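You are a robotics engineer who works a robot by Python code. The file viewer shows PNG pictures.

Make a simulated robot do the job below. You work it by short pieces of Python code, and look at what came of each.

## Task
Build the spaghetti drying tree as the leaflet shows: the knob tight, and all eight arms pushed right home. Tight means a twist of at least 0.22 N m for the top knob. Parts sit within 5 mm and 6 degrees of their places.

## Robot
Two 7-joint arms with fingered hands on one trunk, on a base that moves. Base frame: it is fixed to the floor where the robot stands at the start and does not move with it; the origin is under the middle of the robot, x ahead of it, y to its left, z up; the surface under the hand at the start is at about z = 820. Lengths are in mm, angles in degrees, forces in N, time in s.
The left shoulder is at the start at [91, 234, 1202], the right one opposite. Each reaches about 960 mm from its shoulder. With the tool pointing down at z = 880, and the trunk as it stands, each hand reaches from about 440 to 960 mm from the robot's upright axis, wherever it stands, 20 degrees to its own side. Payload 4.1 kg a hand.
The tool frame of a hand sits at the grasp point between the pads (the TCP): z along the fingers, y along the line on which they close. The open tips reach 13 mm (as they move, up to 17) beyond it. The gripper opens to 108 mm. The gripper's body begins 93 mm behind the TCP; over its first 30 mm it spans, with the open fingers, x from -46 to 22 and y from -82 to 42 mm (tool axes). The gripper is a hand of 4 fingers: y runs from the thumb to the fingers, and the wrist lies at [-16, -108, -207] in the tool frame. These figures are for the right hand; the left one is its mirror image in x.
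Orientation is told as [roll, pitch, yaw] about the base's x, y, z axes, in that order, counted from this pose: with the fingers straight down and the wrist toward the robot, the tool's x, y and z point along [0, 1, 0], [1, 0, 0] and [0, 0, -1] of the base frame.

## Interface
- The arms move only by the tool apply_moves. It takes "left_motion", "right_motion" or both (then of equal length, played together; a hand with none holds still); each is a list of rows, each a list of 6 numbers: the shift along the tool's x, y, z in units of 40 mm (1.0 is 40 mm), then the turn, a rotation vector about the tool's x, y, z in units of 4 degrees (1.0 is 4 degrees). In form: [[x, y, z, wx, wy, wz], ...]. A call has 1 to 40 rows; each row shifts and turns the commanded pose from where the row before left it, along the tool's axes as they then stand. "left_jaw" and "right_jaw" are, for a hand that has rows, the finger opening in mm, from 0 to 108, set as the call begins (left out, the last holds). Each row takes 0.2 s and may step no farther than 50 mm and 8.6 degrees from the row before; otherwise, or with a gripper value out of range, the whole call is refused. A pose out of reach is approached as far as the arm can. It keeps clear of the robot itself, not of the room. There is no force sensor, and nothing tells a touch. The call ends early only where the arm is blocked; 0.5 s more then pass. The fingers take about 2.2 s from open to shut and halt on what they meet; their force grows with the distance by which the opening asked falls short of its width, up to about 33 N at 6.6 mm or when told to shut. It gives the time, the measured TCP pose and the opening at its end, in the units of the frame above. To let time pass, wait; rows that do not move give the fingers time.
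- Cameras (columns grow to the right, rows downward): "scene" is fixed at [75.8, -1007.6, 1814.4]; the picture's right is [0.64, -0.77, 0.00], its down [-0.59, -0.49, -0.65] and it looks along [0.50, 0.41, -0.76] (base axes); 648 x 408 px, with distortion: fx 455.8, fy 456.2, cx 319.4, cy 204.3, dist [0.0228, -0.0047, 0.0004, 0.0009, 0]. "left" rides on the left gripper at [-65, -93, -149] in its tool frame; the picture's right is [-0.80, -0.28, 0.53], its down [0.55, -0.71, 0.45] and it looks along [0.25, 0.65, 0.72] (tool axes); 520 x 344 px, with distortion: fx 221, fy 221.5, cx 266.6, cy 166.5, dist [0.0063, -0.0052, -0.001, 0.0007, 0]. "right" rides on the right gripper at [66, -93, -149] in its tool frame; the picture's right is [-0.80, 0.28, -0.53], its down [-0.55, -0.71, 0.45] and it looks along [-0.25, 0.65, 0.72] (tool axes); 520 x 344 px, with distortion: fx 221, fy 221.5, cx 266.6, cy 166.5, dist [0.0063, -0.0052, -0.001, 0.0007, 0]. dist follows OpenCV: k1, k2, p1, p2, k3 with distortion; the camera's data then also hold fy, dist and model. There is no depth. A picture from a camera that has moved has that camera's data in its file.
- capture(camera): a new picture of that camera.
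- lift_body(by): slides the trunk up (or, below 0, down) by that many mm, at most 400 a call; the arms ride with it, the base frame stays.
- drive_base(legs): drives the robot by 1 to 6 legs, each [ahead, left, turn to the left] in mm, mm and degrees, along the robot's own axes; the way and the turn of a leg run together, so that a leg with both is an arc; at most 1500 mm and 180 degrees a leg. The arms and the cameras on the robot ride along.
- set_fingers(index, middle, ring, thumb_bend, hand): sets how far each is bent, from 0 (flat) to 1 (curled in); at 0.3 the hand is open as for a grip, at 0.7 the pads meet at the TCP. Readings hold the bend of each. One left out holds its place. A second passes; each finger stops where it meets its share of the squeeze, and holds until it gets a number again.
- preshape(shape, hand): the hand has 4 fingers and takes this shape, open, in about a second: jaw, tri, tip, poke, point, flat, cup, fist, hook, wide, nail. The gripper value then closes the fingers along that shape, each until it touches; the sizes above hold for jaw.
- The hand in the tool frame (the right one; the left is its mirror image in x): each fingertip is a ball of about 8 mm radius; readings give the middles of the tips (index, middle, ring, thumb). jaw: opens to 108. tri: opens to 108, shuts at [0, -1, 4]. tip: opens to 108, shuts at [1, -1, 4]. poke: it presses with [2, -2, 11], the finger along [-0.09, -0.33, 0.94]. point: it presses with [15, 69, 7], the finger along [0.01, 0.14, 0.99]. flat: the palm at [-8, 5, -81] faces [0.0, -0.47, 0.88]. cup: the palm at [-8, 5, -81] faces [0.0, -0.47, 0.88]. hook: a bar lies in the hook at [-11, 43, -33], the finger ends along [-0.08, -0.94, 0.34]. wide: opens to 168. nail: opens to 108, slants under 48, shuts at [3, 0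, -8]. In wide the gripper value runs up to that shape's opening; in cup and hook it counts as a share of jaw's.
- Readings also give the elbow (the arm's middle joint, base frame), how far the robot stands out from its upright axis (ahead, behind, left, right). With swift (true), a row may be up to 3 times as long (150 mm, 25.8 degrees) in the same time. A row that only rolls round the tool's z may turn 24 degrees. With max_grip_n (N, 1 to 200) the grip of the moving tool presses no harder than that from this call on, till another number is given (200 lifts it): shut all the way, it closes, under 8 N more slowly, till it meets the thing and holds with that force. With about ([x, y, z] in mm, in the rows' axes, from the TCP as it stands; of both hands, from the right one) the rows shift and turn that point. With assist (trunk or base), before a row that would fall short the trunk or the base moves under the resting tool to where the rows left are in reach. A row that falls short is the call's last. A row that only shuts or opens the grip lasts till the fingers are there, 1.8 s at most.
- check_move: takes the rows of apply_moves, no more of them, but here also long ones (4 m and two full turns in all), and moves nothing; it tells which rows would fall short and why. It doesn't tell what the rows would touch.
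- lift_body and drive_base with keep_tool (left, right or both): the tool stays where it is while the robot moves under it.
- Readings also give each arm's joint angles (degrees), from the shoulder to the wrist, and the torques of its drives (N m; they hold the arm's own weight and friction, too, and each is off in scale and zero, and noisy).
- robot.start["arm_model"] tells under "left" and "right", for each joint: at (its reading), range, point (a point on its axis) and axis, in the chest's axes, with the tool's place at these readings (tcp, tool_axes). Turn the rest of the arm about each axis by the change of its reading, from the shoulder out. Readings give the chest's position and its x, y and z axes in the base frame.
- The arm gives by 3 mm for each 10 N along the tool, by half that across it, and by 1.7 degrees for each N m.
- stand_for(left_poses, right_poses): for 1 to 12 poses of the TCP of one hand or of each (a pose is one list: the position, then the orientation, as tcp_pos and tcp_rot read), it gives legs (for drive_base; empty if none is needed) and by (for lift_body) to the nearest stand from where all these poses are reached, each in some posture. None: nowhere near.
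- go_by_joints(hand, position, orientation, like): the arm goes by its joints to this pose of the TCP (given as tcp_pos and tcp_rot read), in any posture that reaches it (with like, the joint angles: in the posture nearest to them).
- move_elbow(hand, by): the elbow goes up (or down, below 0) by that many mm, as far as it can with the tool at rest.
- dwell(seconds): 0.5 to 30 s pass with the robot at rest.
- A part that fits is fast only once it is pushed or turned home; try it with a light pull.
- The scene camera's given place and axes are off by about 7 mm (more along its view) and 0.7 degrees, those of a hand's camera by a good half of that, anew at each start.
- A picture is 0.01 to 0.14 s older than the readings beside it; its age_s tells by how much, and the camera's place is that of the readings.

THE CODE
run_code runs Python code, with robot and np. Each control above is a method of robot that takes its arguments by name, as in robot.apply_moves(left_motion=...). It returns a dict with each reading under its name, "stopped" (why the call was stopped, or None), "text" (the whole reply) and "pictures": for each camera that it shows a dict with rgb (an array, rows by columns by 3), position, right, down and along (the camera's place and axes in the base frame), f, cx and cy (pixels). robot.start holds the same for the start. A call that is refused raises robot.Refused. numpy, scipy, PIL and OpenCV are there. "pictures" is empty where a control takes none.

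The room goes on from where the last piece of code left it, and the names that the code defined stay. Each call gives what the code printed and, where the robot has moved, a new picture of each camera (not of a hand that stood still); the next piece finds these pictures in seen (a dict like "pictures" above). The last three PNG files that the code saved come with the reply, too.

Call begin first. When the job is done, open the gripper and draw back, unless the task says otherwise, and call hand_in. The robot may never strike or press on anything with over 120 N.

Request:
begin()

```text
The code runs in /workdir/runs/start0.
time_s: 0.0
left_tcp_pos: [660.5, 37.3, 1138.6]
left_tcp_rot: [0.1, 0.1, 0.0]
left_grip_width: 107.4
left_shape: jaw
left_bend: [0.3, 0.3, 0.3, 0.3]
left_fingertips: [[-9.6, 61.5, 3.9], [10.3, 60.9, 4.4], [28.1, 61.9, 0.3], [6.6, -61.3, 1.8]]
left_joint angles: [75.3, 30.9, -42.4, 109.0, 48.9, -111.8, 71.0]
left_joint torques: [21.72, 4.84, 6.66, 0.22, -1.48, 0.27, 0.31]
left_elbow: [464.5, 322.6, 1154.0]
right_tcp_pos: [438.9, -461.5, 1072.6]
right_tcp_rot: [0.0, 0.2, -0.1]
right_grip_width: 107.7
right_shape: jaw
right_bend: [0.3, 0.3, 0.3, 0.3]
right_fingertips: [[8.4, 61.6, 3.8], [-10.6, 62.2, 4.9], [-28.1, 61.7, 0.2], [-6.7, -61.6, 2.0]]
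right_joint angles: [8.3, 146.8, -45.8, 135.3, 19.6, 0.6, 108.1]
right_joint torques: [6.83, 14.25, 5.52, -4.51, 0.23, -0.14, 0.11]
right_elbow: [63.4, -469.0, 1496.5]
trunk travel left (down, up): [-693.0, 247.0]
robot x, y, heading: [0.6, 0.5, 0.0]
stands out: [742.0, 289.0, 394.0, 563.0]
chest position: [3.7, -1.5, 1186.0]
chest axes: [[1.0, 0.0, -0.0033], [0.0, 1.0, 0.0014], [0.0033, -0.0014, 1.0]]
at 0 s; pictures: scene, right, left
```

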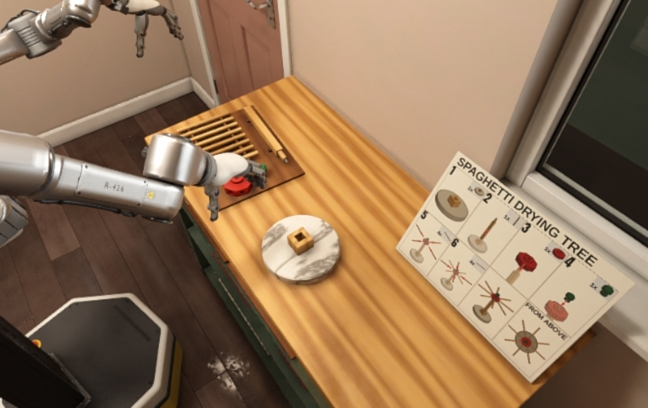

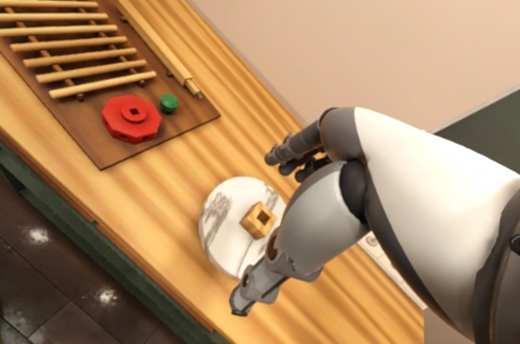

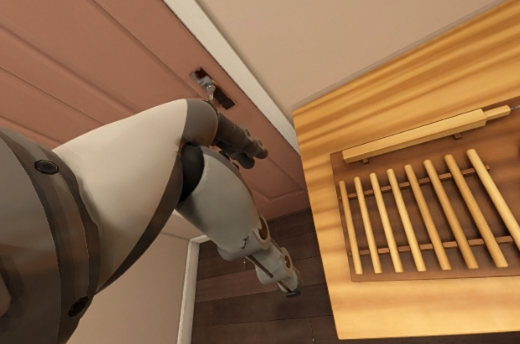

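```python
import cv2, json
from PIL import Image
print(robot.start.keys())
for k,p in robot.start['pictures'].items():
    print(k,{a:(b if a!='rgb' else b.shape) for a,b in p.items()})
def save(img,name,box=None,s=3):
    if box is not None:
        img=img[box[1]:box[3],box[0]:box[2]]
    im=cv2.resize(img,None,fx=s,fy=s,interpolation=cv2.INTER_CUBIC)
    Image.fromarray(im).save(name)
P=robot.start['pictures']
save(P['scene']['rgb'],'a.png',(385,140,645,395),4)
save(P['scene']['rgb'],'b.png',(130,80,360,300),4)
save(P['right']['rgb'],'c.png',(0,0,320,290),3)
print(json.dumps(robot.start['arm_model'],default=lambda o:o.tolist()))
```

```text
dict_keys(['stopped', 'text', 'time_s', 'left_tcp_pos', 'left_tcp_rot', 'left_grip_width', 'left_shape', 'left_bend', 'left_fingertips', 'left_joint angles', 'left_joint torques', 'left_elbow', 'right_tcp_pos', 'right_tcp_rot', 'right_grip_width', 'right_shape', 'right_bend', 'right_fingertips', 'right_joint angles', 'right_joint torques', 'right_elbow', 'trunk travel left (down, up)', 'robot x, y, heading', 'stands out', 'chest position', 'chest axes', 'pictures', 'arm_model'])
scene {'position': array([   75.8, -1007.6,  1814.4]), 'right': array([ 0.6397, -0.7687,  0.    ]), 'down': array([-0.5871, -0.4886, -0.6455]), 'along': array([ 0.4961,  0.4129, -0.7638]), 'f': 455.8, 'cx': 319.4, 'cy': 204.3, 'fy': 456.2, 'dist': array([ 0.0228, -0.0047,  0.0004,  0.0009,  0.    ]), 'model': 'radial', 'age_s': 0.016, 'rgb': (408, 648, 3)}
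right {'position': array([ 347.2, -395.3, 1222.4]), 'right': array([ 0.2836, -0.7984,  0.5312]), 'down': array([-0.7053, -0.549 , -0.4486]), 'along': array([ 0.6497, -0.2474, -0.7188]), 'f': 221.0, 'cx': 266.6, 'cy': 166.5, 'fy': 221.5, 'dist': array([ 0.0063, -0.0052, -0.001 ,  0.0007,  0.    ]), 'model': 'radial', 'age_s': 0.014, 'rgb': (344, 520, 3)}
left {'position': array([ 566.5,  -29.3, 1288.6]), 'right': array([-0.2836, -0.7966, -0.534 ]), 'down': array([-0.7047,  0.5507, -0.4473]), 'along': array([ 0.6504,  0.2495, -0.7175]), 'f': 221.0, 'cx': 266.6, 'cy': 166.5, 'fy': 221.5, 'dist': array([ 0.0063, -0.0052, -0.001 ,  0.0007,  0.    ]), 'model': 'radial', 'age_s': 0.039, 'rgb': (344, 520, 3)}
{"left": {"at": [75.34, 30.92, -42.42, 108.99, 48.85, -111.8, 70.97], "range": [[-66.0, 170.0], [-23.0, 147.0], [-147.0, 147.0], [2.0, 144.0], [-164.0, 164.0], [-115.0, 115.0], [-172.0, 172.0]], "point": [[66.0, 167.3, 0.3], [87.0, 236.1, 15.8], [195.0, 270.5, -2.8], [457.8, 324.7, -31.9], [491.0, 232.5, 18.6], [543.5, 56.9, 163.8], [576.9, 56.9, 120.0]], "axis": [[0.001, -0.9557, -0.2942], [0.2499, -0.2846, 0.9255], [-0.9404, -0.2992, 0.1619], [0.0018, -0.4803, -0.8771], [-0.0157, 0.877, -0.4803], [-0.7517, -0.3271, -0.5727], [-0.6064, 0.0013, 0.7952]], "slides": [false, false, false, false, false, false, false], "tcp": [652.9, 40.4, -42.6], "tool_axes": [[-0.0001, 1.0, -0.0017], [1.0, 0.0001, 0.0057], [0.0057, -0.0017, -1.0]]}, "right": {"at": [8.26, 146.83, -45.83, 135.27, 19.59, 0.62, 108.14], "range": [[-66.0, 170.0], [-23.0, 147.0], [-147.0, 147.0], [2.0, 144.0], [-164.0, 164.0], [-115.0, 115.0], [-172.0, 172.0]], "point": [[66.0, -164.0, 0.7], [69.2, -237.6, 1.1], [58.3, -300.5, 96.5], [57.3, -465.3, 310.2], [136.8, -491.4, 238.5], [322.7, -473.7, 98.0], [356.1, -473.8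, 54.2]], "axis": [[-0.001, -0.9549, 0.2968], [-0.9892, -0.0427, -0.1406], [-0.0945, -0.5479, 0.8312], [0.6311, 0.6128, 0.4756], [0.609, -0.0116, -0.7931], [0.7557, 0.3123, 0.5757], [0.6063, -0.0012, -0.7952]], "slides": [false, false, false, false, false, false, false], "tcp": [432.1, -457.8, -108.4], "tool_axes": [[-0.0001, 1.0, -0.0016], [1.0, 0.0001, 0.0057], [0.0057, -0.0016, -1.0]]}}
at 0 s; pictures: a.png, b.png, c.png
```

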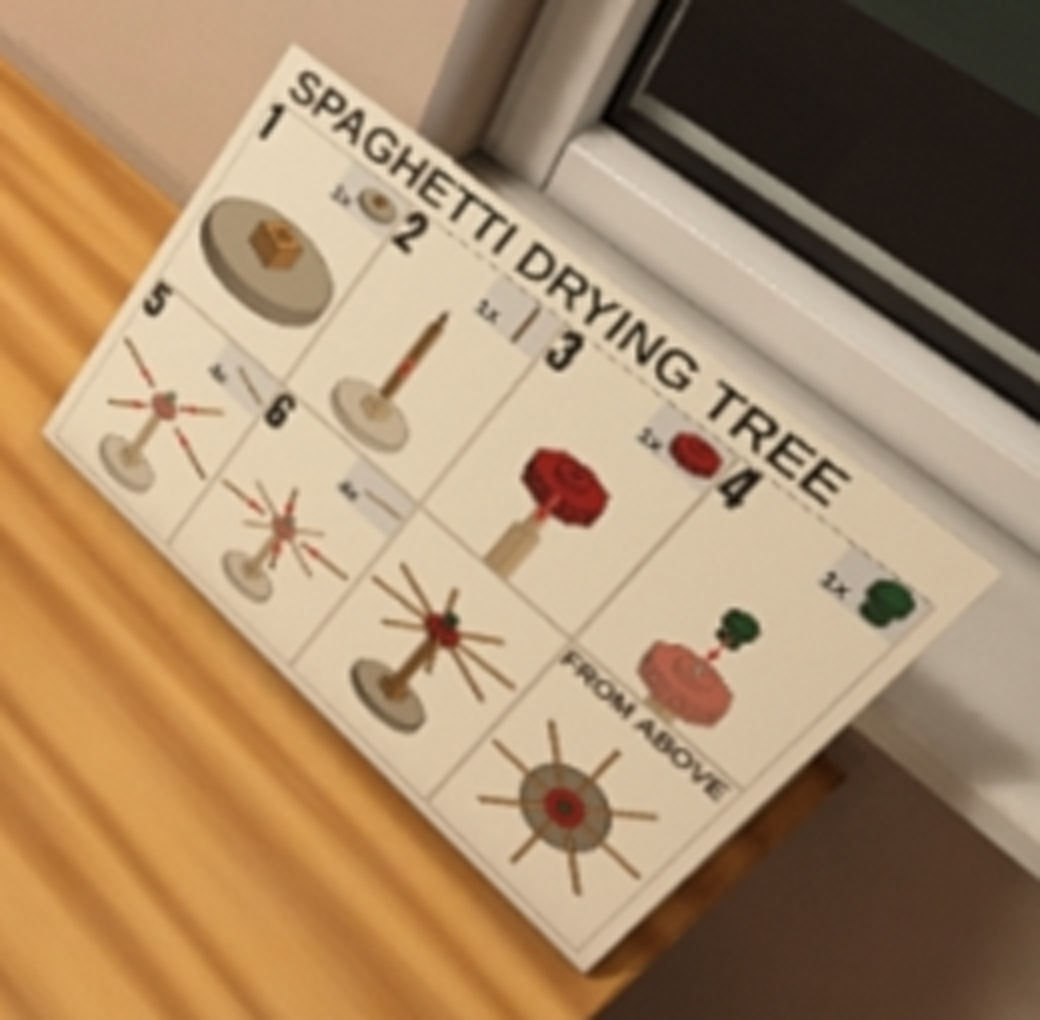

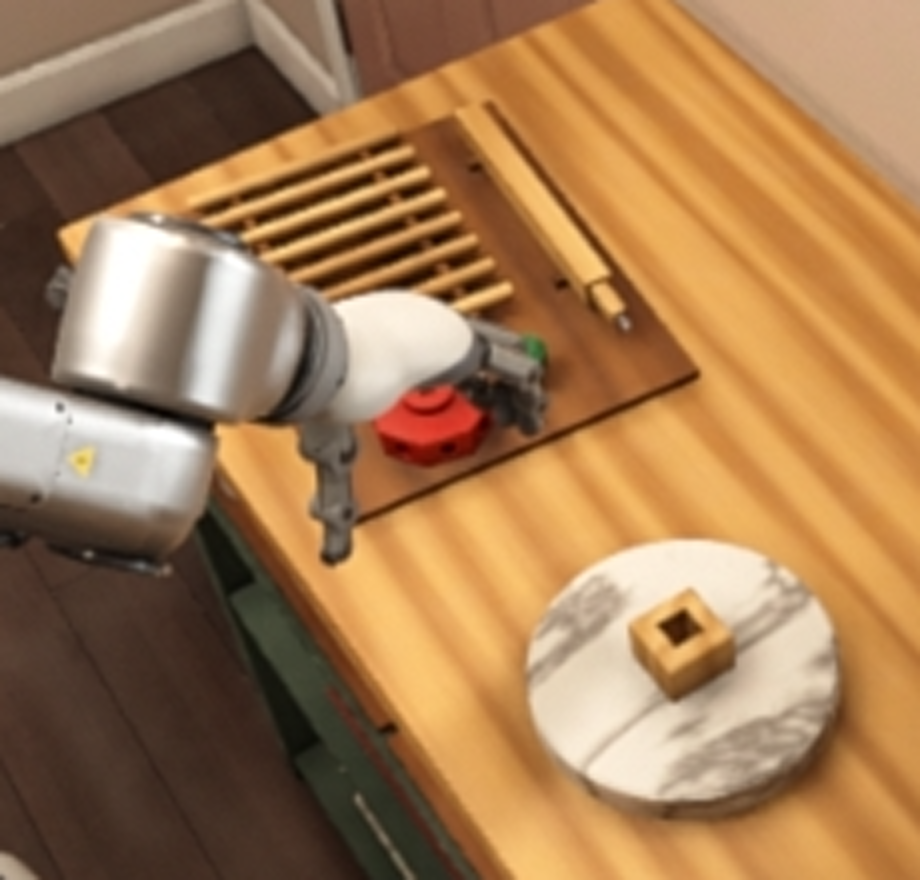

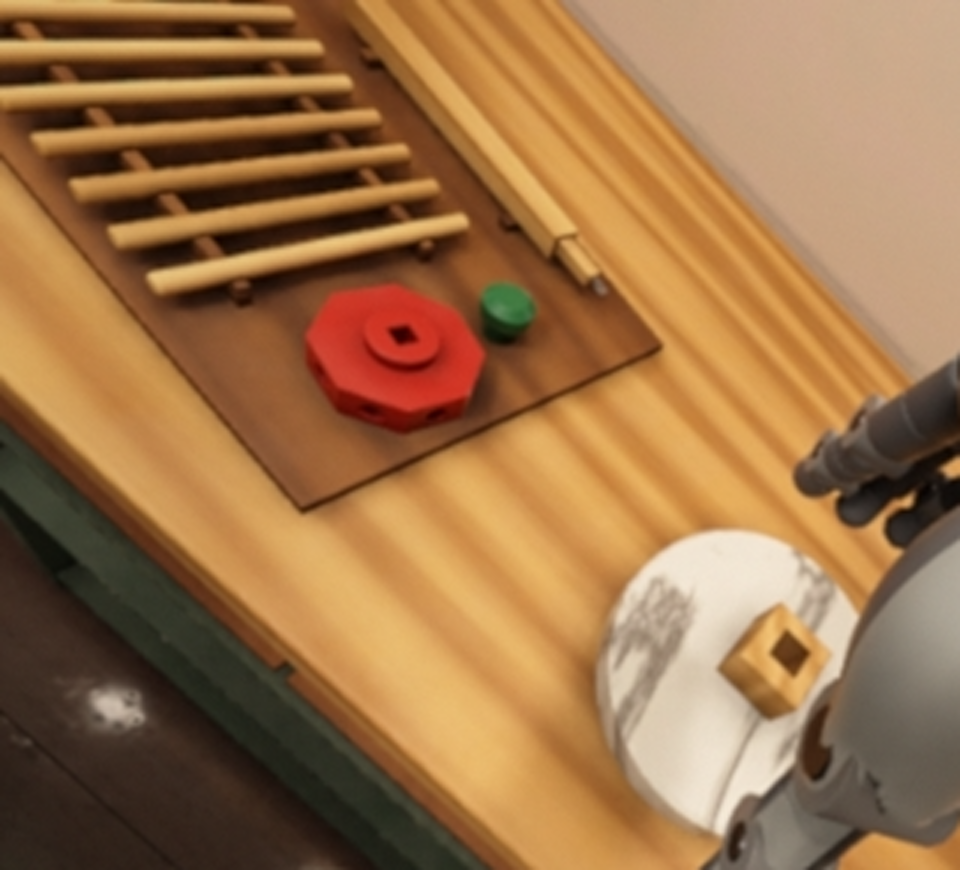

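```python
from scipy.spatial.transform import Rotation as Rot
import time
np.set_printoptions(precision=2,suppress=True,linewidth=160)
R0=np.array([[0,1,0],[1,0,0],[0,0,-1.]]).T
def rpy2R(r): return Rot.from_euler('xyz',r,degrees=True).as_matrix()@R0
def R2rpy(R): return Rot.from_matrix(R@R0.T).as_euler('xyz',degrees=True)
def Kof(p): return np.array([[p['f'],0,p['cx']],[0,p.get('fy',p['f']),p['cy']],[0,0,1.]])
def Rc(p):
    M=np.array([p['right'],p['down'],p['along']]).T
    u,s,vt=np.linalg.svd(M); return u@vt
def ray(p,uv):
    n=cv2.undistortPoints(np.array([[uv]],float),Kof(p),np.array(p['dist'],float))[0,0]
    d=Rc(p)@np.array([n[0],n[1],1.]); return np.array(p['position'],float),d/np.linalg.norm(d)
def onz(p,uv,z):
    o,d=ray(p,uv); return o+d*(z-o[2])/d[2]
def proj(p,X):
    X=np.atleast_2d(np.array(X,float)); Xc=(X-p['position'])@Rc(p)
    uv,_=cv2.projectPoints(Xc,np.zeros(3),np.zeros(3),Kof(p),np.array(p['dist'],float)); return uv[:,0]
def tri(obs):
    A=np.zeros((3,3));b=np.zeros(3);rs=[]
    for p,uv in obs:
        o,d=ray(p,uv);M=np.eye(3)-np.outer(d,d);A+=M;b+=M@o;rs.append((o,M))
    X=np.linalg.solve(A,b); return X,[round(float(np.linalg.norm(M@(X-o))),2) for o,M in rs]
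S,Rr,L=P['scene'],P['right'],P['left']
print('socket',tri([(S,(130+680/4,80+626/4)),(Rr,(790/3,652/3))]))
print('tray corner far right',tri([(S,(130+698/4,80+374/4)),(Rr,(661/3,347/3))]))
print('stud',tri([(S,(130+625/4,80+323/4)),(Rr,(601/3,289/3))]))
for n,uv in dict(tl=(291,76),fl=(145,138),fr=(530,400),nr=(335,407),lf1=(396,247),lf2=(531,383),lf3=(596,333)).items(): print(n,onz(S,uv,820))
print('hub',onz(Rr,(402/3,334/3),850),'knob',onz(Rr,(508/3,303/3),845))
print('arm',onz(Rr,(155/3,284/3),838),onz(Rr,(465/3,224/3),838))
print('post',onz(L,(343,156),845),onz(L,(510,109),845))
print('arm L',onz(L,(342,182),838),onz(L,(359,273),838))
```

```text
socket (array([ 552.17, -541.46,  890.83]), [10.12, 10.12])
tray corner far right (array([ 774.03, -366.49,  822.34]), [9.68, 9.68])
stud (array([ 762.85, -305.41,  845.9 ]), [9.49, 9.49])
tl [1136.16   13.2   820.  ]
fl [575.94 145.4  820.  ]
fr [  592.43 -1147.73   820.  ]
nr [ 320.53 -845.7   820.  ]
lf1 [ 737.74 -720.15  820.  ]
lf2 [  627.15 -1135.27   820.  ]
lf3 [  830.36 -1202.27   820.  ]
hub [ 610.6  -247.48  850.  ] knob [ 684.6  -273.05  845.  ]
arm [ 559.25 -146.15  838.  ] [ 730.17 -211.94  838.  ]
post [861.55 -55.23 845.  ] [ 760.76 -315.76  845.  ]
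arm L [810.69 -21.26 838.  ] [641.93  41.6  838.  ]
at 0 s; pictures: none, as the robot has not moved
```

```python
last=dict(robot.start)
def upd(r):
    global last
    for k,v in r.items():
        if k not in('pictures',): last[k]=v
    if r.get('stopped'): print('STOPPED:',r['stopped'])
    return r
def pose(h): return np.array(last[h+'_tcp_pos'],float),rpy2R(last[h+'_tcp_rot'])
def rows_between(p0,Ra,p1,Rb,step=30,astep=6,n=None):
    rv=Rot.from_matrix(Ra.T@Rb).as_rotvec()
    ang=np.degrees(np.linalg.norm(rv))
    if n is None: n=int(max(1,np.ceil(np.linalg.norm(p1-p0)/step),np.ceil(ang/astep)))
    rows=[];R=Ra.copy();dR=Rot.from_rotvec(rv/n).as_matrix()
    for i in range(n):
        rows.append(list(R.T@((p1-p0)/n)/40)+list(np.degrees(rv/n)/4)); R=R@dR
    return [[float(x) for x in r] for r in rows]
def asR(o): 
    o=np.array(o,float); return o if o.shape==(3,3) else rpy2R(o)
def st(h):
    print(h,'pos',last[h+'_tcp_pos'],'rot',last[h+'_tcp_rot'],'w',last[h+'_grip_width'],'q',last[h+'_joint angles'],'t',last['time_s'])
def play(h,rows,jaw=None,**kw):
    r=None
    for i in range(0,len(rows),40):
        a={h+'_motion':rows[i:i+40]}
        if jaw is not None: a[h+'_jaw']=jaw
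        r=upd(robot.apply_moves(**a,**kw))
        if r.get('stopped'): break
    return r
def goto(h,p,o=None,step=30,astep=6,jaw=None,quiet=False,**kw):
    p0,Ra=pose(h); Rb=Ra if o is None else asR(o)
    r=play(h,rows_between(p0,Ra,np.array(p,float),Rb,step,astep),jaw,**kw)
    if not quiet: st(h)
    return r
def rel(h,d,step=20,jaw=None,quiet=False,**kw):
    p0,Ra=pose(h); return goto(h,p0+np.array(d,float),None,step,jaw=jaw,quiet=quiet,**kw)
def chk(h,p,o=None):
    p0,Ra=pose(h); Rb=Ra if o is None else asR(o)
    rows=rows_between(p0,Ra,np.array(p,float),Rb,40,8)
    return robot.check_move(**{h+'_motion':rows})
shots=[]
def cap(c,tag=''):
    r=robot.capture(camera=c); upd(r); p=dict(r['pictures'][c]); p['cam']=c; p['tag']=tag
    if c!='scene': p['tcp']=pose(c)
    shots.append(p); return p
r=chk('right',[500,-330,1020],[0,0,-20]); print(r['text'])
r=goto('right',[500,-330,1020],[0,0,-20]); print(r['text']); print(r['pictures'].keys())
p=cap('right'); save(p['rgb'],'a.png',None,2)
```

```text
every row is in reach
right fingertips at the last pose, as now bent (base frame): [[559.0, -340.0, 1018.0], [554.0, -359.0, 1018.0], [548.0, -376.0, 1022.0], [439.0, -314.0, 1020.0]]
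right pos [498.3, -327.5, 1023.3] rot [0.4, -0.1, -20.0] w 107.7 q [-25.9, 146.5, 5.7, 143.5, 42.9, -39.7, 126.9] t 2.3
time_s: 2.3
left_tcp_pos: [660.6, 37.7, 1138.6]
left_tcp_rot: [0.1, 0.1, 0.0]
left_grip_width: 107.4
left_shape: jaw
left_bend: [0.3, 0.3, 0.3, 0.3]
left_fingertips: [[-9.6, 61.5, 3.9], [10.3, 60.9, 4.4], [28.1, 61.9, 0.3], [6.6, -61.3, 1.8]]
left_joint angles: [75.4, 30.9, -42.4, 109.0, 48.9, -111.9, 71.0]
left_joint torques: [21.19, 4.97, 6.36, 0.74, -1.45, 0.22, 0.36]
left_elbow: [464.5, 322.6, 1154.0]
right_tcp_pos: [498.3, -327.5, 1023.3]
right_tcp_rot: [0.4, -0.1, -20.0]
right_grip_width: 107.7
right_shape: jaw
right_bend: [0.3, 0.3, 0.3, 0.3]
right_fingertips: [[8.4, 61.6, 3.8], [-10.6, 62.2, 4.9], [-28.1, 61.7, 0.2], [-6.7, -61.6, 2.0]]
right_joint angles: [-25.9, 146.5, 5.7, 143.5, 42.9, -39.7, 126.9]
right_joint torques: [12.38, 7.24, 5.36, -2.98, -0.57, -0.41, 0.1]
right_elbow: [196.6, -460.8, 1472.3]
right joints allow a turn about the tool's z of: [70.0, -160.0]
trunk travel left (down, up): [-693.0, 247.0]
robot x, y, heading: [0.6, 0.5, 0.0]
stands out: [742.0, 289.0, 394.0, 540.0]
chest position: [4.7, -2.3, 1186.0]
chest axes: [[1.0, 0.0001, -0.0039], [-0.0001, 1.0, 0.001], [0.0039, -0.001, 1.0]]
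dict_keys([])
at 2 s; pictures: scene, right, a.png
```

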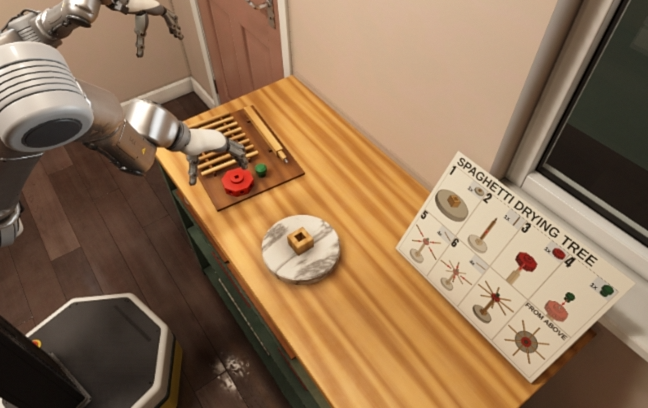

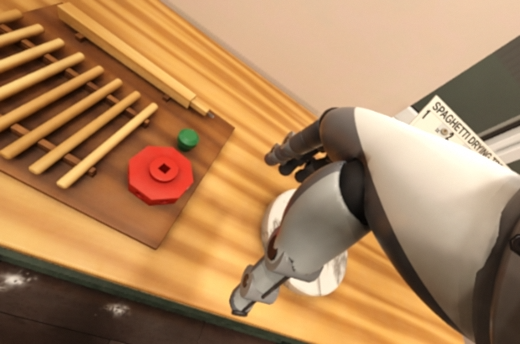

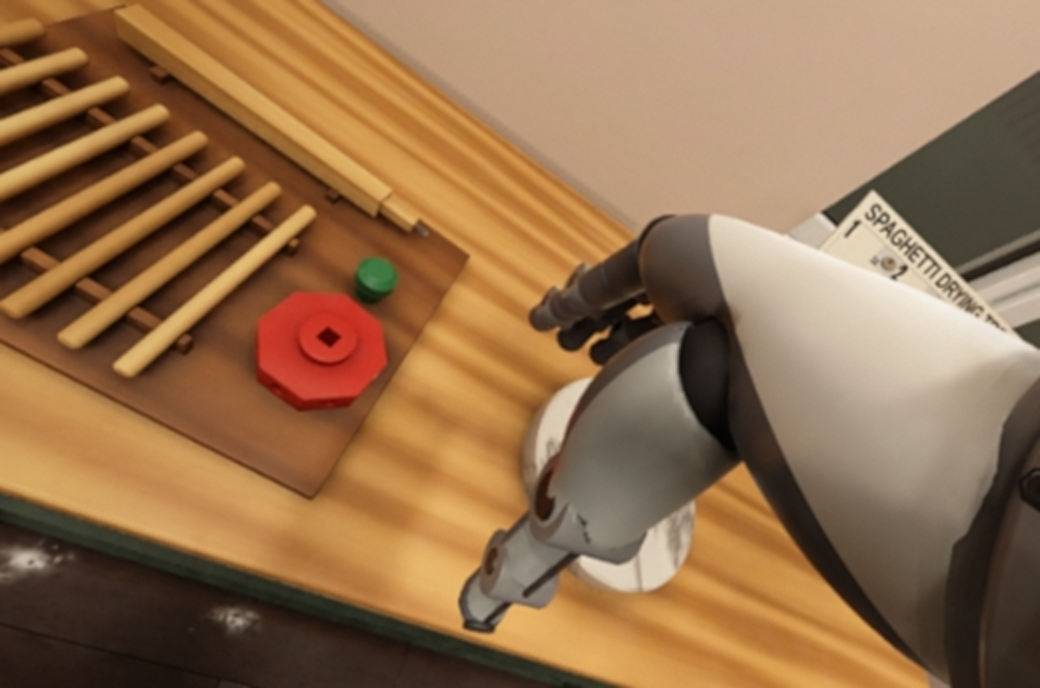

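```python
st('right')
r=goto('right',[520,-560,1080],[0,0,-20])
p=cap('right'); st('right')
print(chk('right',[560,-880,1080],[0,25,-55])['text'])
print(chk('right',[560,-880,1080],[0,-25,-55])['text'])
print(rpy2R([0,-25,-55])@np.array([-.25,.65,.72]))
```

```text
right pos [498.3, -327.5, 1023.3] rot [0.4, -0.1, -20.0] w 107.7 q [-25.9, 146.5, 5.7, 143.5, 42.9, -39.7, 126.9] t 2.3
right pos [521.4, -559.5, 1079.1] rot [-0.1, 0.1, -20.0] w 107.7 q [0.6, 132.1, -22.7, 122.4, 76.8, -28.4, 68.0] t 5.1
right pos [521.4, -559.5, 1079.1] rot [-0.1, 0.1, -20.0] w 107.7 q [0.6, 132.1, -22.7, 122.4, 76.8, -28.4, 68.0] t 5.1
right hand would fall short: row 8, 9 (row 8: the arm is stretched; short by 22.0 mm and 3.0 degrees; no clear posture reaches the last pose from here; it does with the base 0.0 mm ahead and -200.0 to the left; it does with the tool turned by [-25.0, -17.0, 0.0] degrees about the base axes; with assist the robot looks for a place from which the rows are in reach)
right fingertips at the last pose, as now bent (base frame): [[599.0, -919.0, 1053.0], [584.0, -931.0, 1053.0], [570.0, -943.0, 1056.0], [522.0, -838.0, 1106.0]]
every row is in reach
right fingertips at the last pose, as now bent (base frame): [[600.0, -922.0, 1104.0], [585.0, -933.0, 1105.0], [570.0, -942.0, 1108.0], [523.0, -840.0, 1054.0]]
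[ 0.31 -0.88 -0.38]
at 5 s; pictures: scene, right
```

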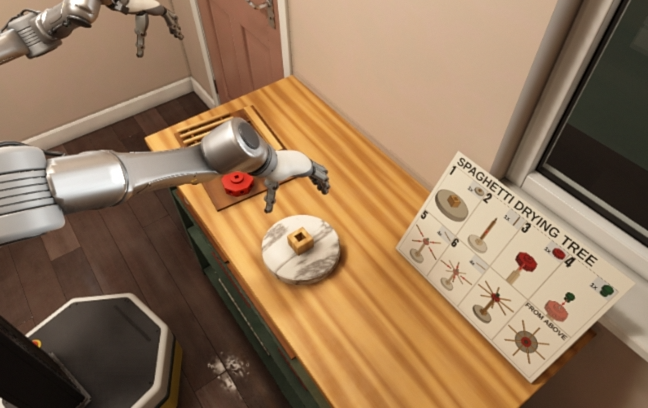

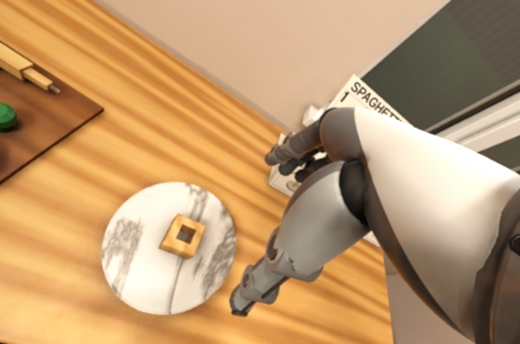

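```python
print(chk('right',[520,-960,1010],[0,-25,-50])['text'])
r=goto('right',[520,-800,1060],[0,-25,-50])
p=cap('right')
r=goto('right',[520,-960,1010],[0,-25,-50])
p=cap('right'); save(p['rgb'],'a.png',(0,0,340,344),3)
```

```text
every row is in reach
right fingertips at the last pose, as now bent (base frame): [[564.0, -998.0, 1034.0], [550.0, -1011.0, 1035.0], [535.0, -1022.0, 1039.0], [480.0, -924.0, 984.0]]
right pos [520.6, -799.1, 1059.7] rot [0.1, -25.0, -49.8] w 107.7 q [17.8, 117.2, -55.3, 101.3, 21.2, -34.7, 116.4] t 7.4
right pos [521.3, -961.4, 1014.0] rot [-0.3, -25.2, -49.9] w 107.7 q [23.4, 98.9, -58.3, 63.9, 35.4, -16.0, 89.3] t 9.2
at 9 s; pictures: scene, right, a.png
```

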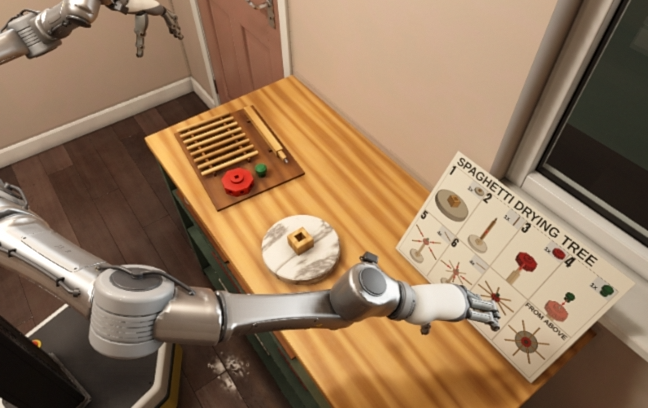

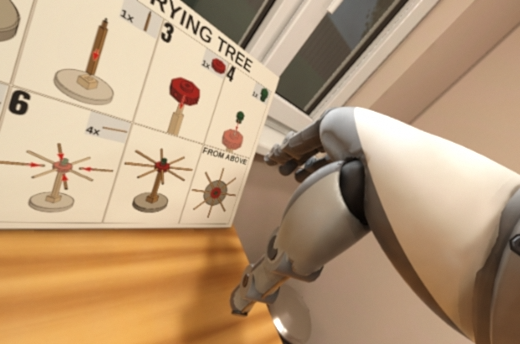

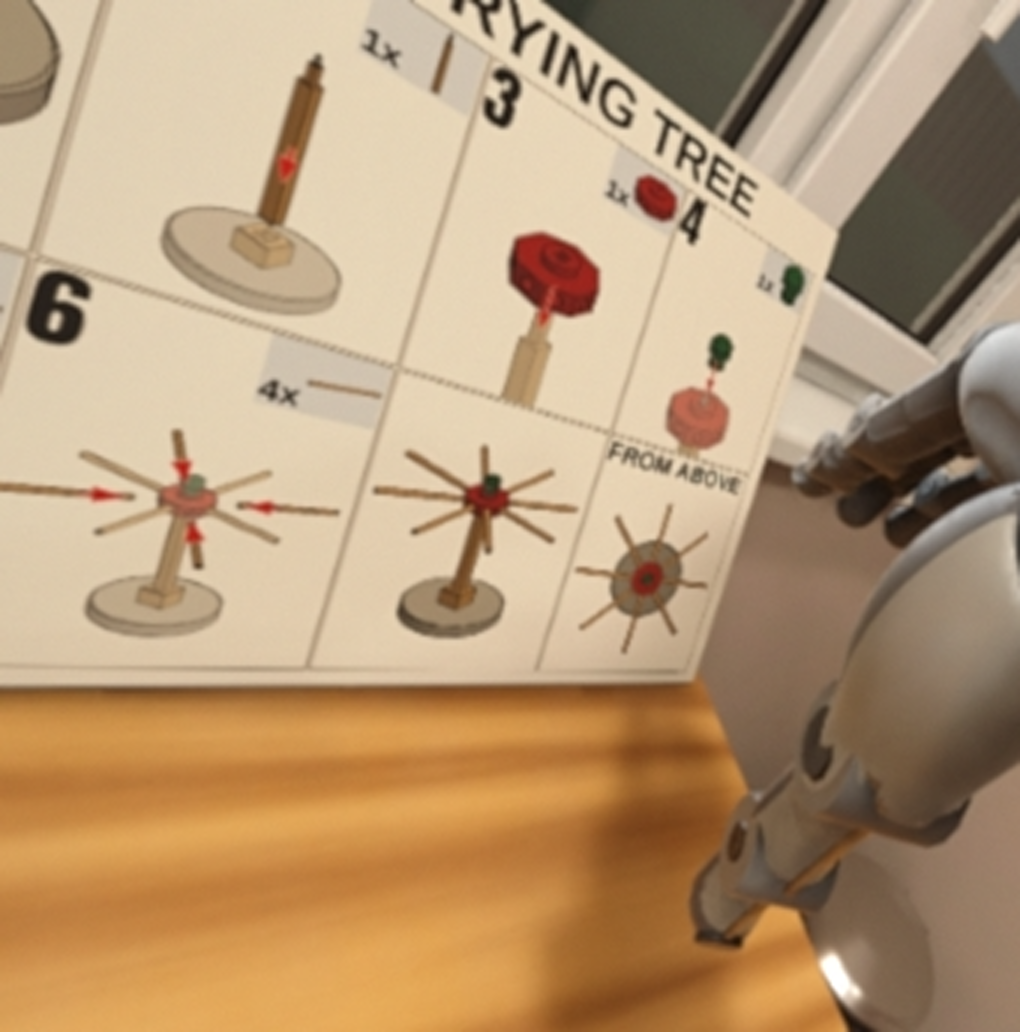

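```python
save(shots[-2]['rgb'],'a.png',(60,0,340,260),4)
r=goto('right',[500,-1040,1080],[0,-20,-50])
p=cap('right'); save(p['rgb'],'b.png',(0,0,300,300),3.5)
```

```text
right pos [503.4, -1031.3, 1067.5] rot [0.5, -20.6, -50.4] w 107.7 q [57.3, 85.0, -60.6, 20.6, 99.8, -34.0, -1.5] t 10.6
at 11 s; pictures: scene, right, a.png, b.png
```

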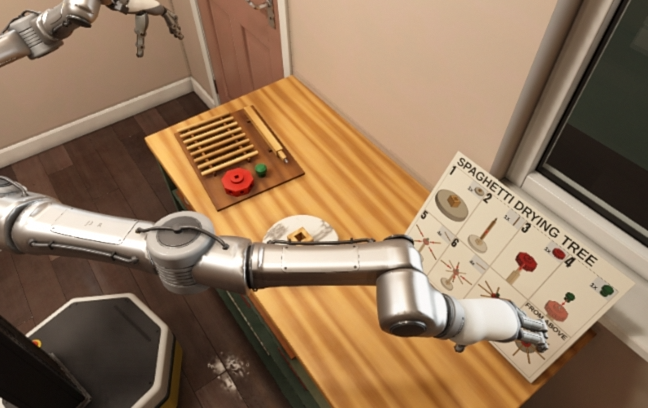

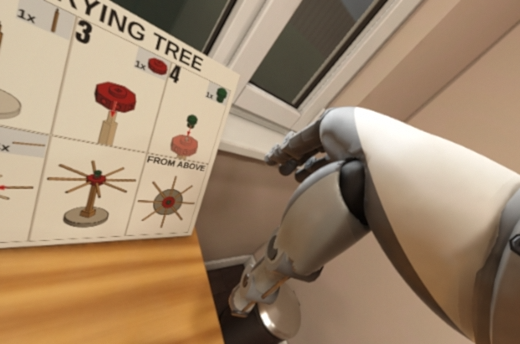

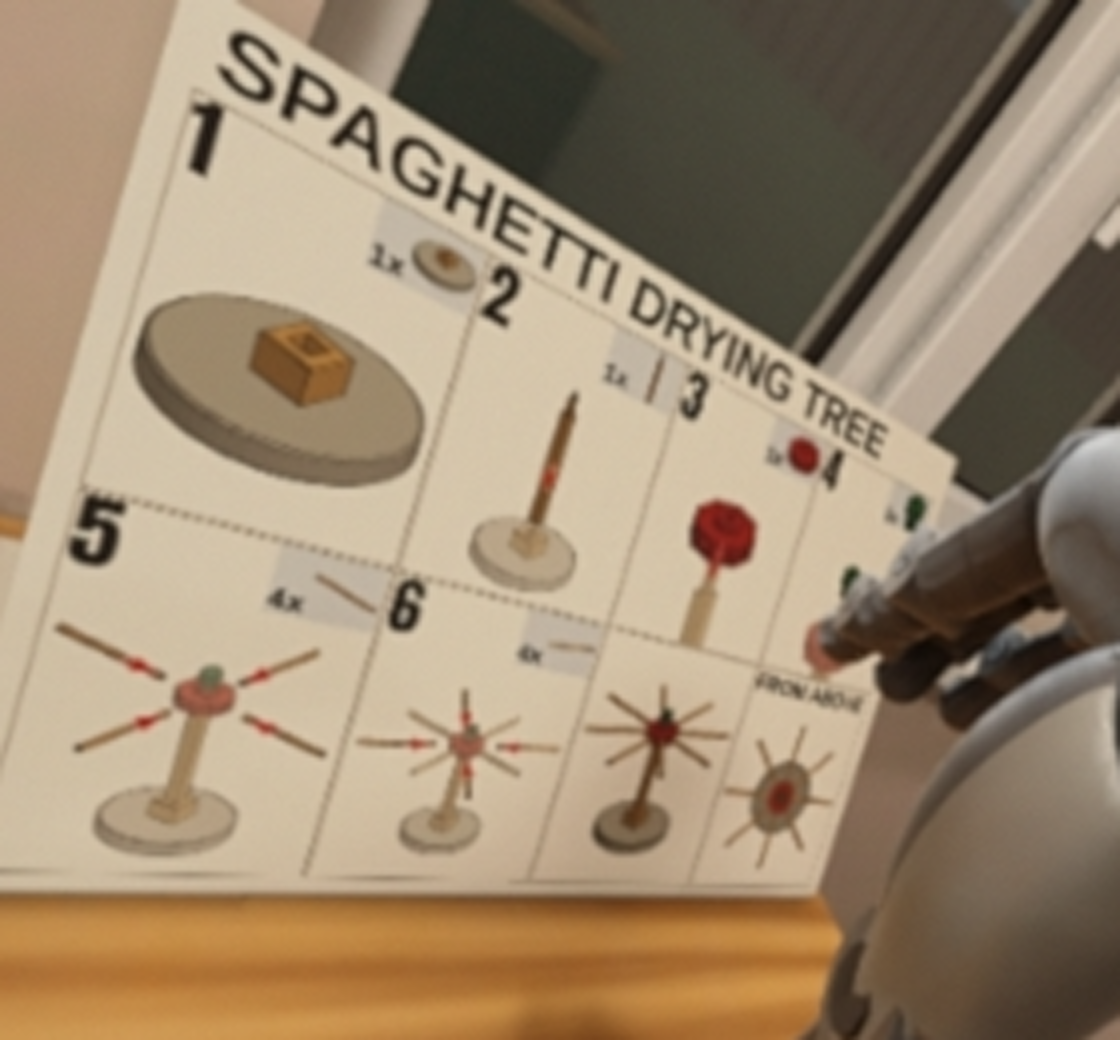

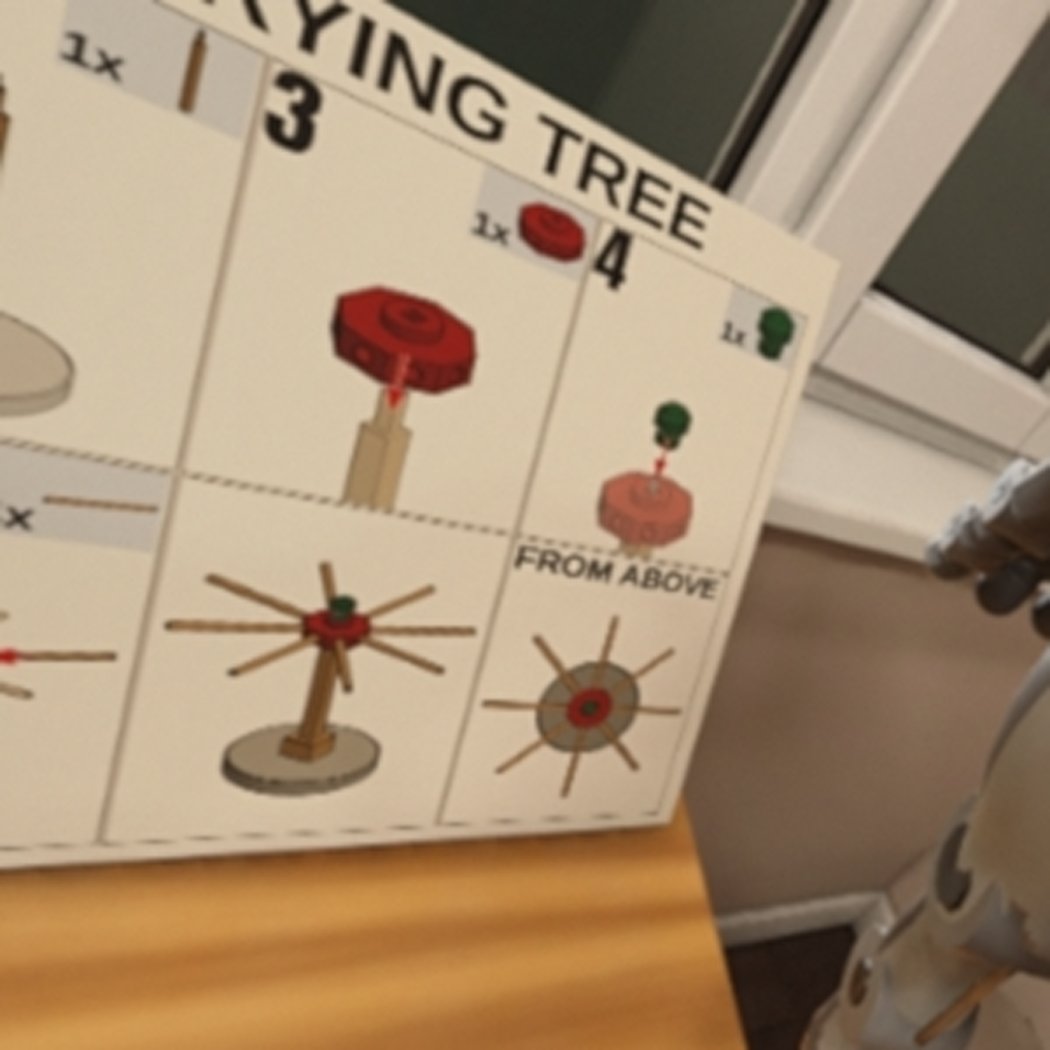

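```python
r=goto('right',[480,-800,1080],[0,-10,-30])
r=goto('right',[480,-620,1080],[0,0,-15])
from scipy.optimize import least_squares
AM=robot.start['arm_model']
def fk_chest(h,q,full=False):
    m=AM[h];R=np.eye(3);t=np.zeros(3);pts=[];axs=[]
    for i in range(7):
        a=np.array(m['axis'][i]);a=a/np.linalg.norm(a);pt=np.array(m['point'][i])
        pts.append(R@pt+t);axs.append(R@a)
        Ri=Rot.from_rotvec(a*np.radians(q[i]-m['at'][i])).as_matrix()
        t=R@(pt-Ri@pt)+t;R=R@Ri
    p=R@np.array(m['tcp'])+t;Rt=R@np.array(m['tool_axes']).T
    return (p,Rt,np.array(pts),np.array(axs)) if full else (p,Rt)
def chest(): return np.array(last['chest position']),np.array(last['chest axes']).T
def fk(h,q,ch=None):
    c,C=ch or chest();p,R,pts,axs=fk_chest(h,q,True);return C@p+c,C@R,pts@C.T+c,axs@C.T
for h in('left','right'):
    p,R,pts,axs=fk(h,last[h+'_joint angles']);print(p,R2rpy(R),last[h+'_tcp_pos'],last[h+'_tcp_rot'],pts[3],last[h+'_elbow'])
    p,R,pts,axs=fk_chest(h,[0]*7,True);print(pts,axs,p,R)
```

```text
right pos [478.9, -796.3, 1080.7] rot [-0.3, -10.1, -29.8] w 107.7 q [54.6, 120.7, -78.6, 99.1, 81.1, -26.3, 41.4] t 12.9
right pos [476.8, -620.2, 1078.9] rot [0.4, 0.0, -15.2] w 107.7 q [59.3, 123.4, -71.4, 120.8, 84.9, -40.4, 40.2] t 14.7
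[ 656.46   38.72 1141.53] [ 0.06 -0.08  0.01] [661.1, 37.0, 1139.0] [0.1, 0.1, 0.0] [ 461.14  322.75 1153.62] [462.6, 324.1, 1153.9]
[[  66.    167.3     0.3 ]
 [  66.01  240.88    0.19]
 [  66.39  240.76 -114.68]
 [  98.87  240.43 -382.62]
 [  67.69  240.23 -488.36]
 [  68.49  305.11 -713.  ]
 [  68.62  305.06 -768.08]] [[ 0.   -0.96 -0.29]
 [ 1.    0.    0.  ]
 [-0.    0.    1.  ]
 [-0.   -1.    0.  ]
 [-0.    0.    1.  ]
 [-0.   -1.    0.  ]
 [-0.    0.    1.  ]] [  31.06  288.59 -943.6 ] [[ 0.   0.8 -0.6]
 [ 1.  -0.  -0. ]
 [-0.  -0.6 -0.8]]
[ 472.8  -618.8  1082.29] [  0.35  -0.26 -15.11] [476.8, -620.2, 1078.9] [0.4, 0.0, -15.2] [  26.23 -582.01 1354.14] [26.6, -583.8, 1353.1]
[[  66.   -164.      0.7 ]
 [  66.08 -237.67    0.86]
 [  66.42 -237.83 -113.92]
 [  98.91 -238.24 -381.83]
 [  67.73 -238.48 -487.52]
 [  68.45 -303.95 -711.85]
 [  68.61 -304.03 -766.93]] [[-0.   -0.95  0.3 ]
 [-1.   -0.   -0.  ]
 [ 0.   -0.   -1.  ]
 [ 0.   -1.    0.  ]
 [ 0.   -0.   -1.  ]
 [-0.   -1.    0.  ]
 [ 0.   -0.   -1.  ]] [  31.1  -288.04 -942.45] [[ 0.   0.8 -0.6]
 [ 1.  -0.  -0. ]
 [-0.  -0.6 -0.8]]
at 15 s; pictures: scene, right
```

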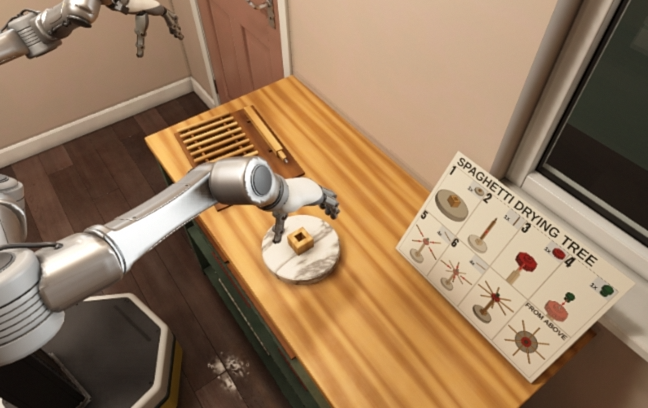

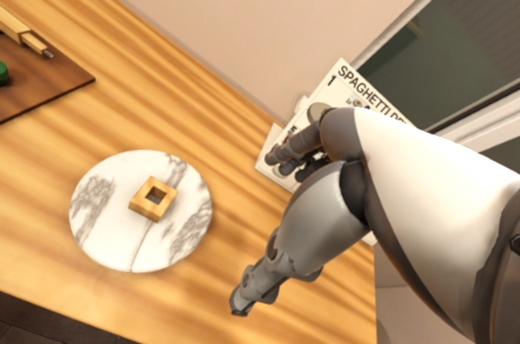

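```python
upd(robot.dwell(seconds=1)); st('right')
upd(robot.dwell(seconds=1)); st('right')
def settle(h,p,o=None,tol=0.6,atol=0.3,n=4,quiet=False):
    p=np.array(p,float); Rb=pose(h)[1] if o is None else asR(o)
    for i in range(n):
        p0,Ra=pose(h)
        e=np.linalg.norm(p-p0);a=np.degrees(np.linalg.norm(Rot.from_matrix(Ra.T@Rb).as_rotvec()))
        if e<tol and a<atol: break
        play(h,rows_between(p0,Ra,p,Rb,15,3)+[[0]*6])
        if not quiet: st(h)
goto('right',[470,-640,990],[0,0,-15]); settle('right',[470,-640,990],[0,0,-15])
p=cap('right'); save(p['rgb'],'a.png',(0,40,300,300),3.5)
```

```text
right pos [476.9, -619.9, 1078.7] rot [0.4, 0.0, -15.2] w 107.7 q [59.3, 123.4, -71.4, 120.8, 85.0, -40.4, 40.2] t 15.7
right pos [476.9, -620.0, 1078.8] rot [0.4, 0.0, -15.2] w 107.7 q [59.3, 123.4, -71.4, 120.8, 85.0, -40.4, 40.2] t 16.7
right pos [473.7, -640.7, 991.0] rot [-0.2, 0.2, -14.9] w 107.7 q [51.8, 119.5, -80.6, 118.9, 69.0, -27.1, 49.9] t 18.6
right pos [468.7, -641.4, 990.1] rot [0.3, -0.2, -15.0] w 107.7 q [51.6, 120.2, -81.1, 119.4, 68.3, -26.0, 50.5] t 19.2
right pos [470.9, -638.8, 988.8] rot [-0.1, 0.5, -15.0] w 107.7 q [51.7, 119.8, -80.7, 119.5, 68.3, -27.0, 50.6] t 19.7
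right pos [469.4, -640.9, 992.0] rot [0.0, -0.3, -15.0] w 107.7 q [51.6, 120.3, -81.1, 119.5, 67.7, -25.9, 51.0] t 20.3
right pos [470.4, -639.5, 988.3] rot [0.0, -0.3, -15.0] w 107.7 q [51.5, 120.0, -81.3, 119.6, 66.8, -25.8, 51.8] t 20.9
at 21 s; pictures: scene, right, a.png
```

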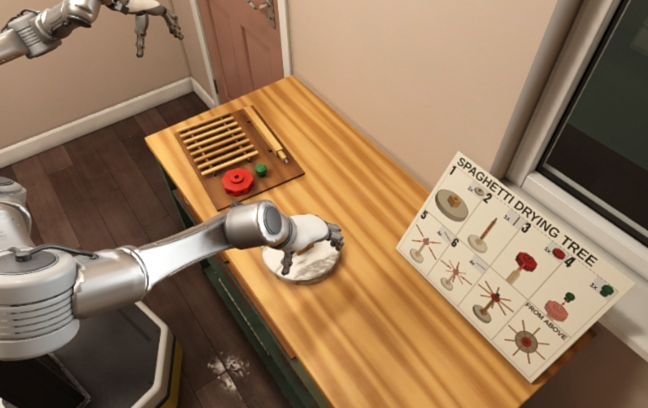

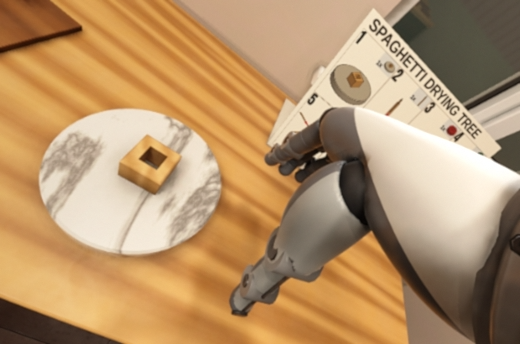

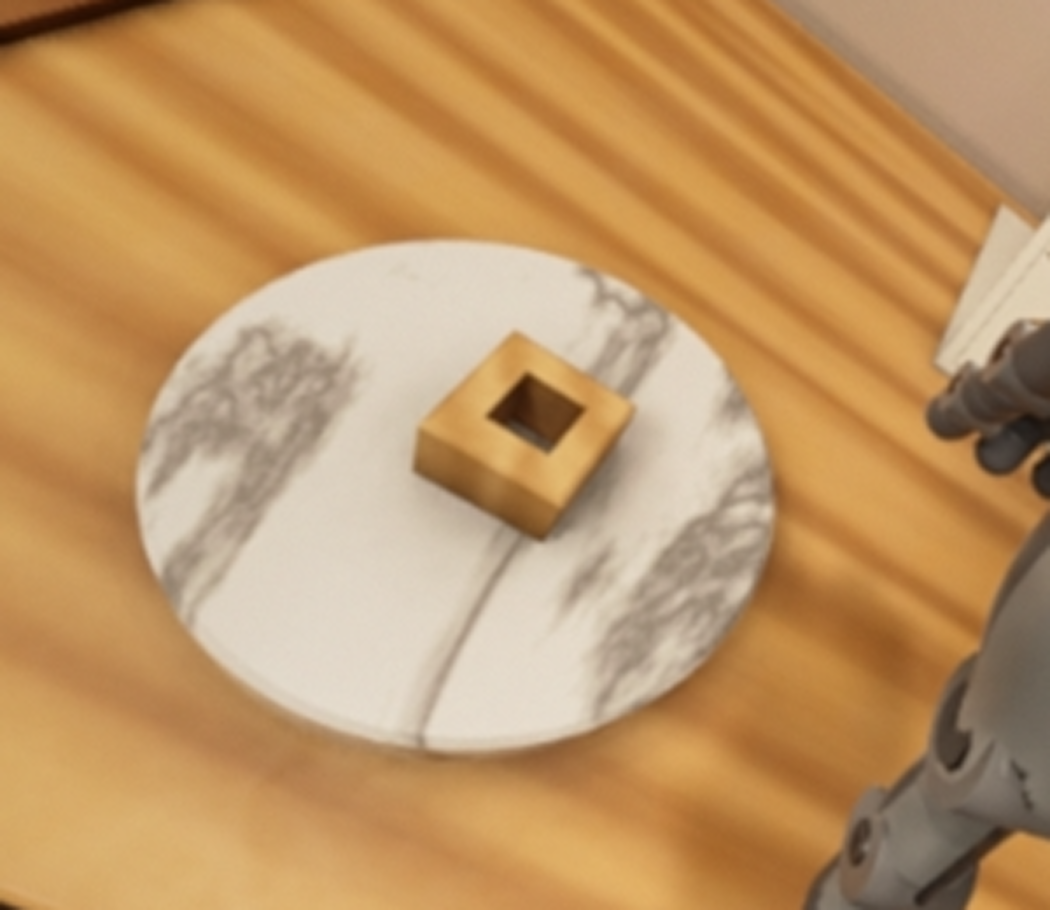

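```python
pA=shots[-1]
for i,s in enumerate(shots): print(i,s['cam'],s['position'],s['age_s'])
save(shots[1]['rgb'],'a.png',(140,190,230,280),10)
save(shots[-1]['rgb'],'b.png',(105,120,195,210),10)
save(seen['scene']['rgb'],'c.png',(160,90,320,220),6)
```

```text
0 right [ 432.9 -236.  1173.5] 0.021
1 right [ 456.4 -465.4 1229. ] 0.039
2 right [ 475.5 -644.5 1157.1] 0.029
3 right [ 478.  -805.6 1109.5] 0.017
4 right [ 462.7 -882.9 1176. ] 0.038
5 right [ 397.4 -551.8 1138.3] 0.034
at 21 s; pictures: a.png, b.png, c.png
```

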